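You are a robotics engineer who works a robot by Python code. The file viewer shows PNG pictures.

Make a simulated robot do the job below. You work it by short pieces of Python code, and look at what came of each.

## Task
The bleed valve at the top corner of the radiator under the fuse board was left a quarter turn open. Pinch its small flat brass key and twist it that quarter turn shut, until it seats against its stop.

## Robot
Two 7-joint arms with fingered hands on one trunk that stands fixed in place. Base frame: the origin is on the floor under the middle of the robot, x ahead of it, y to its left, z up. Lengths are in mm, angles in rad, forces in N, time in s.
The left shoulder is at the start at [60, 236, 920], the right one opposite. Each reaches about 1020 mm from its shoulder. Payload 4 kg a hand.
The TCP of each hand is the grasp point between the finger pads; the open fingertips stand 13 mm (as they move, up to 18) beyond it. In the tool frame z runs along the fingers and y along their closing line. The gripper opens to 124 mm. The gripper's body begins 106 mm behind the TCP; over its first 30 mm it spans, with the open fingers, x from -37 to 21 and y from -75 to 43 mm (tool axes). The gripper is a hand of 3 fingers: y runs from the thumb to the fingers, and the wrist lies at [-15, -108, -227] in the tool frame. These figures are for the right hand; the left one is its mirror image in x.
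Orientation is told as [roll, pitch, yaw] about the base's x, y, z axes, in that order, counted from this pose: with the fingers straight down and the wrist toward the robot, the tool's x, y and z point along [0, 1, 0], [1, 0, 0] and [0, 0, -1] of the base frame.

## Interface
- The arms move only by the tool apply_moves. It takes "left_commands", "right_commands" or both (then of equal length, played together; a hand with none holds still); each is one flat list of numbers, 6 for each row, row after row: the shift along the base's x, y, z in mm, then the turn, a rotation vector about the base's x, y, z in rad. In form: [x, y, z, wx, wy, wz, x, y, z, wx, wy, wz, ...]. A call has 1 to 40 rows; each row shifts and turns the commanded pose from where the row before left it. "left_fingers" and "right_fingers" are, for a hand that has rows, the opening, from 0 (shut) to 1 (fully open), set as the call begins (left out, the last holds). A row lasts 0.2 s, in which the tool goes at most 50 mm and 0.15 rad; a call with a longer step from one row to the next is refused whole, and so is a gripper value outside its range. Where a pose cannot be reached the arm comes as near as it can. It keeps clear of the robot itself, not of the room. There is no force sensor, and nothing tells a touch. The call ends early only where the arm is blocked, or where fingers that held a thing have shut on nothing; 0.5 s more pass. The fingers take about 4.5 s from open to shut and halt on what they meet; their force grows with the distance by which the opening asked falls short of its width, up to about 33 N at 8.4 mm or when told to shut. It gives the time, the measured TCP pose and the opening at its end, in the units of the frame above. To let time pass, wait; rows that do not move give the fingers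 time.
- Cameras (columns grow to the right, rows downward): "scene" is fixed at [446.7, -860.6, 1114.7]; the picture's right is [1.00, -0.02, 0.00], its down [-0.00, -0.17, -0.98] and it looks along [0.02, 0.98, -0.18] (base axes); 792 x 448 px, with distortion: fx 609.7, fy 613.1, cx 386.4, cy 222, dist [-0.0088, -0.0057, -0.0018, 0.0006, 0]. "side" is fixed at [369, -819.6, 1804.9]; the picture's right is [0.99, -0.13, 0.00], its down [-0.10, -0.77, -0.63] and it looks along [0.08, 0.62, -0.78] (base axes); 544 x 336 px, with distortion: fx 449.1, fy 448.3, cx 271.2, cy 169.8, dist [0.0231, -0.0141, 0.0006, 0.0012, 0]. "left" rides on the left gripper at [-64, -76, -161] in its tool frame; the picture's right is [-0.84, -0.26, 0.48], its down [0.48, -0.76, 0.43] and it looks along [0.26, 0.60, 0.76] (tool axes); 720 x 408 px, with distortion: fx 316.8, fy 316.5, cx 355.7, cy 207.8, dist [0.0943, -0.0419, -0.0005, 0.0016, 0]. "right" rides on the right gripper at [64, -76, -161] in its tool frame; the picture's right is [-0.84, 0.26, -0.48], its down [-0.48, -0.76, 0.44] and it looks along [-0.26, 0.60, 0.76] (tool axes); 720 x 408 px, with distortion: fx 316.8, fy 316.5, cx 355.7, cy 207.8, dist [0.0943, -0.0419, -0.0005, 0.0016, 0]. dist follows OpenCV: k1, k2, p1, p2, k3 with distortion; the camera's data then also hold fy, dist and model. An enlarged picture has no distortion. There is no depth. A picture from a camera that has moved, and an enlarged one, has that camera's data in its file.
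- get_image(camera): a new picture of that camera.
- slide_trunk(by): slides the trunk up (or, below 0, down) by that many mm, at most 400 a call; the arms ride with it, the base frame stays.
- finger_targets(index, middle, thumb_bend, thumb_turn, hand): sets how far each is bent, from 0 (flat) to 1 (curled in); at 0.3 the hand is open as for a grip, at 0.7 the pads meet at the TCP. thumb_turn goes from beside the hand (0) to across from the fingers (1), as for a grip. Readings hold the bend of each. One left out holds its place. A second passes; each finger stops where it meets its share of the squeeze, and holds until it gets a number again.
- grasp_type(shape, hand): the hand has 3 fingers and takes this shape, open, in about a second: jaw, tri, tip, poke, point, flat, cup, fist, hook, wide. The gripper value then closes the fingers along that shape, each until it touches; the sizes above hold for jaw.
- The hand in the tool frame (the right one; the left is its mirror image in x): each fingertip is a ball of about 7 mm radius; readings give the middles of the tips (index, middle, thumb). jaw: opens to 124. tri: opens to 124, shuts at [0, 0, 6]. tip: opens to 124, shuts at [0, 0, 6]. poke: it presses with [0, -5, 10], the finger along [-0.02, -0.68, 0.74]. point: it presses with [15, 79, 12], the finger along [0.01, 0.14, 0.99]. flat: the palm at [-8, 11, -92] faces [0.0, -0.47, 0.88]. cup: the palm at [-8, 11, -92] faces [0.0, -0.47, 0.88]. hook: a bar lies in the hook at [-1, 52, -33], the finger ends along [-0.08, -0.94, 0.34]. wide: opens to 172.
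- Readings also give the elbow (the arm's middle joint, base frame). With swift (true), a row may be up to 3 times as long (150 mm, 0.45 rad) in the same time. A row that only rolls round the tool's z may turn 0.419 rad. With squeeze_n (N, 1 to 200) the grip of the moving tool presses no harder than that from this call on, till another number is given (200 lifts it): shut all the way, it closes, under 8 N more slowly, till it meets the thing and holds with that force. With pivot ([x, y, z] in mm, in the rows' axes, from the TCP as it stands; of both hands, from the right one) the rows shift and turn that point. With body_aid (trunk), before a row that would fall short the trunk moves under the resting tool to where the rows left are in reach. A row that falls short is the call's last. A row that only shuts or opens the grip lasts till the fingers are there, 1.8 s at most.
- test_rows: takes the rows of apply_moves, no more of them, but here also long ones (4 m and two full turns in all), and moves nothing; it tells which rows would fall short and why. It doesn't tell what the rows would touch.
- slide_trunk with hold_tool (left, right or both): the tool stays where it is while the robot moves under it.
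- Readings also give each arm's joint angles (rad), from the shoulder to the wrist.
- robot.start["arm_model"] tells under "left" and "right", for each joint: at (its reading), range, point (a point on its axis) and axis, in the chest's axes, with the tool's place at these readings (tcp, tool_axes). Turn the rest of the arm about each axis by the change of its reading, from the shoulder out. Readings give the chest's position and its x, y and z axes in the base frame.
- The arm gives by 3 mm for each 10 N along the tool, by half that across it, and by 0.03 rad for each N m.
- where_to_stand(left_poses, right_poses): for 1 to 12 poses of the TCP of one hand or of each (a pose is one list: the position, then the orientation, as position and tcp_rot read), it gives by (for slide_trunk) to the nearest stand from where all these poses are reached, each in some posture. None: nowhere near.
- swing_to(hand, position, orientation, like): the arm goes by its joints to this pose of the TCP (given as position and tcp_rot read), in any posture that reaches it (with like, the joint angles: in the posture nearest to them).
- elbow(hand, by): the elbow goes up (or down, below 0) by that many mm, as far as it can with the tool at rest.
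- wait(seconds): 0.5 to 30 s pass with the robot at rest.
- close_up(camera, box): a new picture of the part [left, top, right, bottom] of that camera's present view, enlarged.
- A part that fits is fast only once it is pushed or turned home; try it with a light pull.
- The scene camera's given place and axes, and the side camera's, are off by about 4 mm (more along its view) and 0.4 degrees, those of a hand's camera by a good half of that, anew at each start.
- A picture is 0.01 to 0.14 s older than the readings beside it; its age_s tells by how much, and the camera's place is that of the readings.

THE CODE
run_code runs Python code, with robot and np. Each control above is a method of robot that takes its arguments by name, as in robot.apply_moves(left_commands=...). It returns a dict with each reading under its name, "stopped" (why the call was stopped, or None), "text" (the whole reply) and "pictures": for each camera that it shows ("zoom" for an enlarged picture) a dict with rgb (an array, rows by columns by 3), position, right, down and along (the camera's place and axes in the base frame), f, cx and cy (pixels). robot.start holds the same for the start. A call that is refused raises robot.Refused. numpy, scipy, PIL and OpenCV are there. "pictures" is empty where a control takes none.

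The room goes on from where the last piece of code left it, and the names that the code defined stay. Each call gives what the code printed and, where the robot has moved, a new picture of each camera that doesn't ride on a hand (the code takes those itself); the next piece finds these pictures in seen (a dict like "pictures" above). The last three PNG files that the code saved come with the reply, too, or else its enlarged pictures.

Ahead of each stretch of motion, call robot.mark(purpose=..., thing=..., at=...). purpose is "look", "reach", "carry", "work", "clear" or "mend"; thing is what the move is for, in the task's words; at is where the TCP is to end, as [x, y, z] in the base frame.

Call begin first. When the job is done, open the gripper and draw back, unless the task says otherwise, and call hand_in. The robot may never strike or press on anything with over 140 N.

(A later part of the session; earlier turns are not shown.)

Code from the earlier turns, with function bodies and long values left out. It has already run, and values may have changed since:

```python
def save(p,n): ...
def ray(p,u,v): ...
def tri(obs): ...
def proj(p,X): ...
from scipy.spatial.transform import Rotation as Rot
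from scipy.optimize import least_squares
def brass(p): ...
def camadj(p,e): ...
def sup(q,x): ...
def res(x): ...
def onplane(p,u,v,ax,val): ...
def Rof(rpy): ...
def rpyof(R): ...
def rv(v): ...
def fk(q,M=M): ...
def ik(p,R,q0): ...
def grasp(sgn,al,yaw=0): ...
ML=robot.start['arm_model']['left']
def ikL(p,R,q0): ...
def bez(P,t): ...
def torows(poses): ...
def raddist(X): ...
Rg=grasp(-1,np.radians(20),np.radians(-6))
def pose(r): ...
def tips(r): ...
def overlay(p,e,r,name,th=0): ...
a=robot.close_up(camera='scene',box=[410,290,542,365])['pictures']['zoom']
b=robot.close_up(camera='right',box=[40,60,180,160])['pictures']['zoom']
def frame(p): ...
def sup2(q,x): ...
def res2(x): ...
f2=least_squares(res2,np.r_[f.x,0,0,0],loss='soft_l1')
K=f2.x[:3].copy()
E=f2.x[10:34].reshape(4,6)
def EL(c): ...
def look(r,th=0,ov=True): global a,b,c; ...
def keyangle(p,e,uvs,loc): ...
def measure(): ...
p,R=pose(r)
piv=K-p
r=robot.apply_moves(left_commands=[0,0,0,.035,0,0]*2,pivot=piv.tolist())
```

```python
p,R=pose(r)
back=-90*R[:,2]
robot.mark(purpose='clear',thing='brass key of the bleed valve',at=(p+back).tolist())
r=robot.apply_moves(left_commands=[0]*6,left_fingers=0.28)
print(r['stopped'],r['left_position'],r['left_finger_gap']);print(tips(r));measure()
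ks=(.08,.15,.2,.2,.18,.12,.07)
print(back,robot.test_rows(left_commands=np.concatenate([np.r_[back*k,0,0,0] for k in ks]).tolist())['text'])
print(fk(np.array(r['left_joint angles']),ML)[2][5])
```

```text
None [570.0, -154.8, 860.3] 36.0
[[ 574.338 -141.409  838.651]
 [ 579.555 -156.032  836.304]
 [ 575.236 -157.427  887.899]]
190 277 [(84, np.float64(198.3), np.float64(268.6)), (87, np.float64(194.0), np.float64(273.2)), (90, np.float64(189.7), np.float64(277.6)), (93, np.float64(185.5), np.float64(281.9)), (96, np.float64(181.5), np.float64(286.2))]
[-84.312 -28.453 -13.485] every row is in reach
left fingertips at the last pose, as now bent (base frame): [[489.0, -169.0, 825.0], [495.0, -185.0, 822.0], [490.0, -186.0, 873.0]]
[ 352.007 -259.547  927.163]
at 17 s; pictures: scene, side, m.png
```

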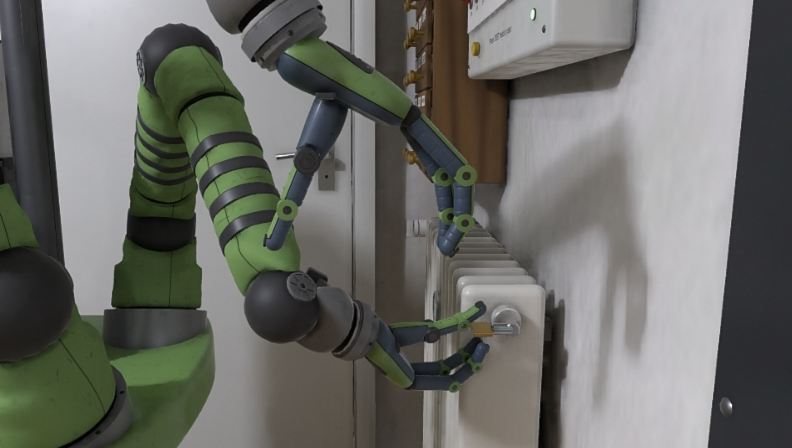

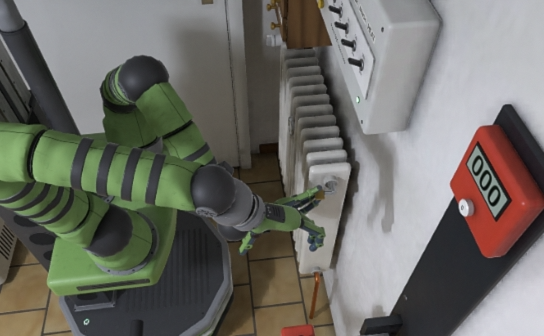

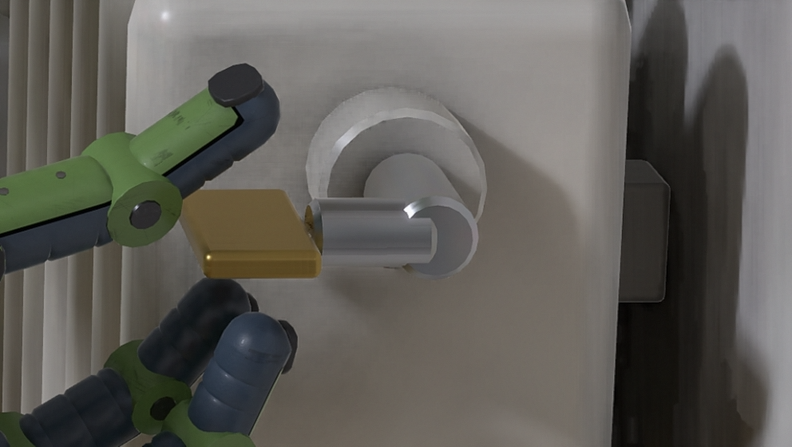

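```python
p,R=pose(r);back=np.array([-95,-22,-5.])
ks=(.06,.11,.15,.16,.15,.13,.1,.07,.045,.025)
cmd=np.concatenate([np.r_[back*k,0,0,0] for k in ks]).tolist()
t=robot.test_rows(left_commands=cmd)['text'];print(t)
if 'every row' in t:
    robot.mark(purpose='clear',thing='brass key of the bleed valve',at=(p+back).tolist())
    r=robot.apply_moves(left_commands=cmd,left_fingers=1.0);print(r['text']);measure()
```

```text
every row is in reach
left fingertips at the last pose, as now bent (base frame): [[479.0, -162.0, 833.0], [484.0, -178.0, 830.0], [479.0, -179.0, 881.0]]
clock: 19.5
left_position: [475.3, -175.5, 853.7]
left_tcp_rot: [-2.336, 1.337, 1.144]
left_finger_gap: 123.3
left_shape: jaw
left_bend: [0.3, 0.3, 0.3, 0.98]
left_fingertips: [[-8.1, 69.3, 5.5], [9.0, 68.3, 4.6], [-0.1, -69.4, 2.5]]
left_joint angles: [-1.365, 1.077, -0.227, 1.745, -1.152, 1.185, -0.918]
left_elbow: [142.8, -49.0, 1189.3]
right_position: [435.1, -383.7, 1017.6]
right_tcp_rot: [0.0, 0.001, 0.001]
right_finger_gap: 123.6
right_shape: jaw
right_bend: [0.3, 0.3, 0.3, 0.98]
right_fingertips: [[8.2, 68.2, 5.4], [-9.0, 69.2, 5.0], [0.1, -69.6, 2.1]]
right_joint angles: [0.482, -0.372, 0.234, 2.098, -0.07, 0.696, -0.312]
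right_elbow: [-31.5, -312.6, 1304.7]
left joints allow a turn about the tool's z of: [1.92, -2.967]
trunk travel left (down, up): [-283.0, 307.0]
chest position: [-0.1, -2.2, 920.2]
chest axes: [[1.0, 0.0, -0.0007], [0.0, 1.0, 0.0016], [0.0007, -0.0016, 1.0]]
190 277 [(84, np.float64(198.3), np.float64(268.6)), (87, np.float64(194.0), np.float64(273.2)), (90, np.float64(189.7), np.float64(277.6)), (93, np.float64(185.5), np.float64(281.9)), (96, np.float64(181.5), np.float64(286.2))]
at 20 s; pictures: scene, side, m.png
```

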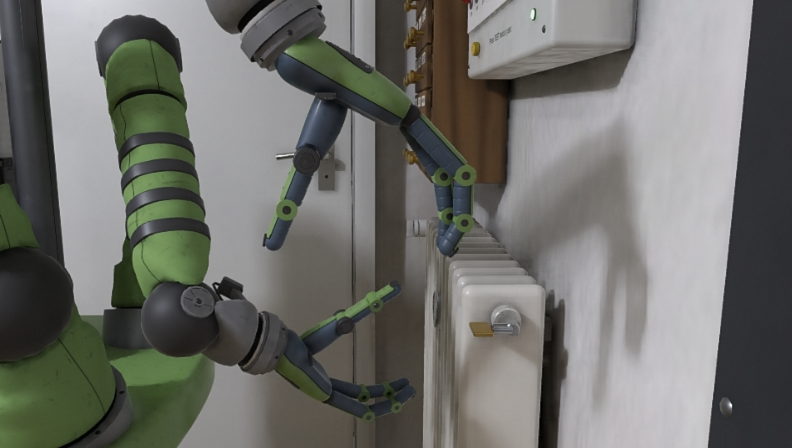

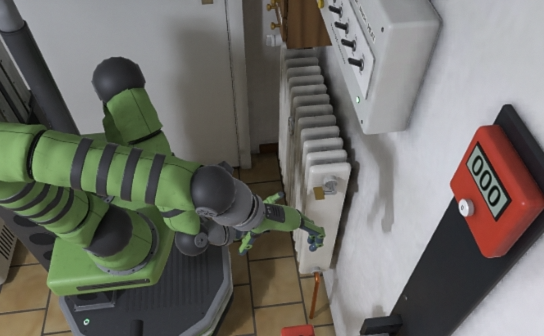

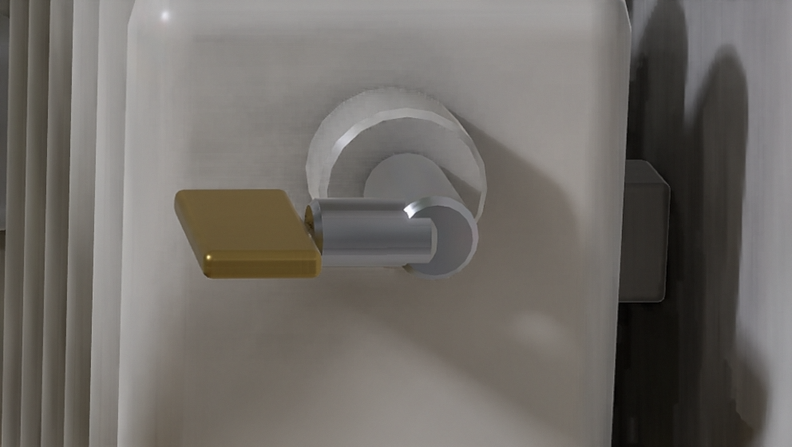

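Request:
hand_in()

```text
Handed in.
```

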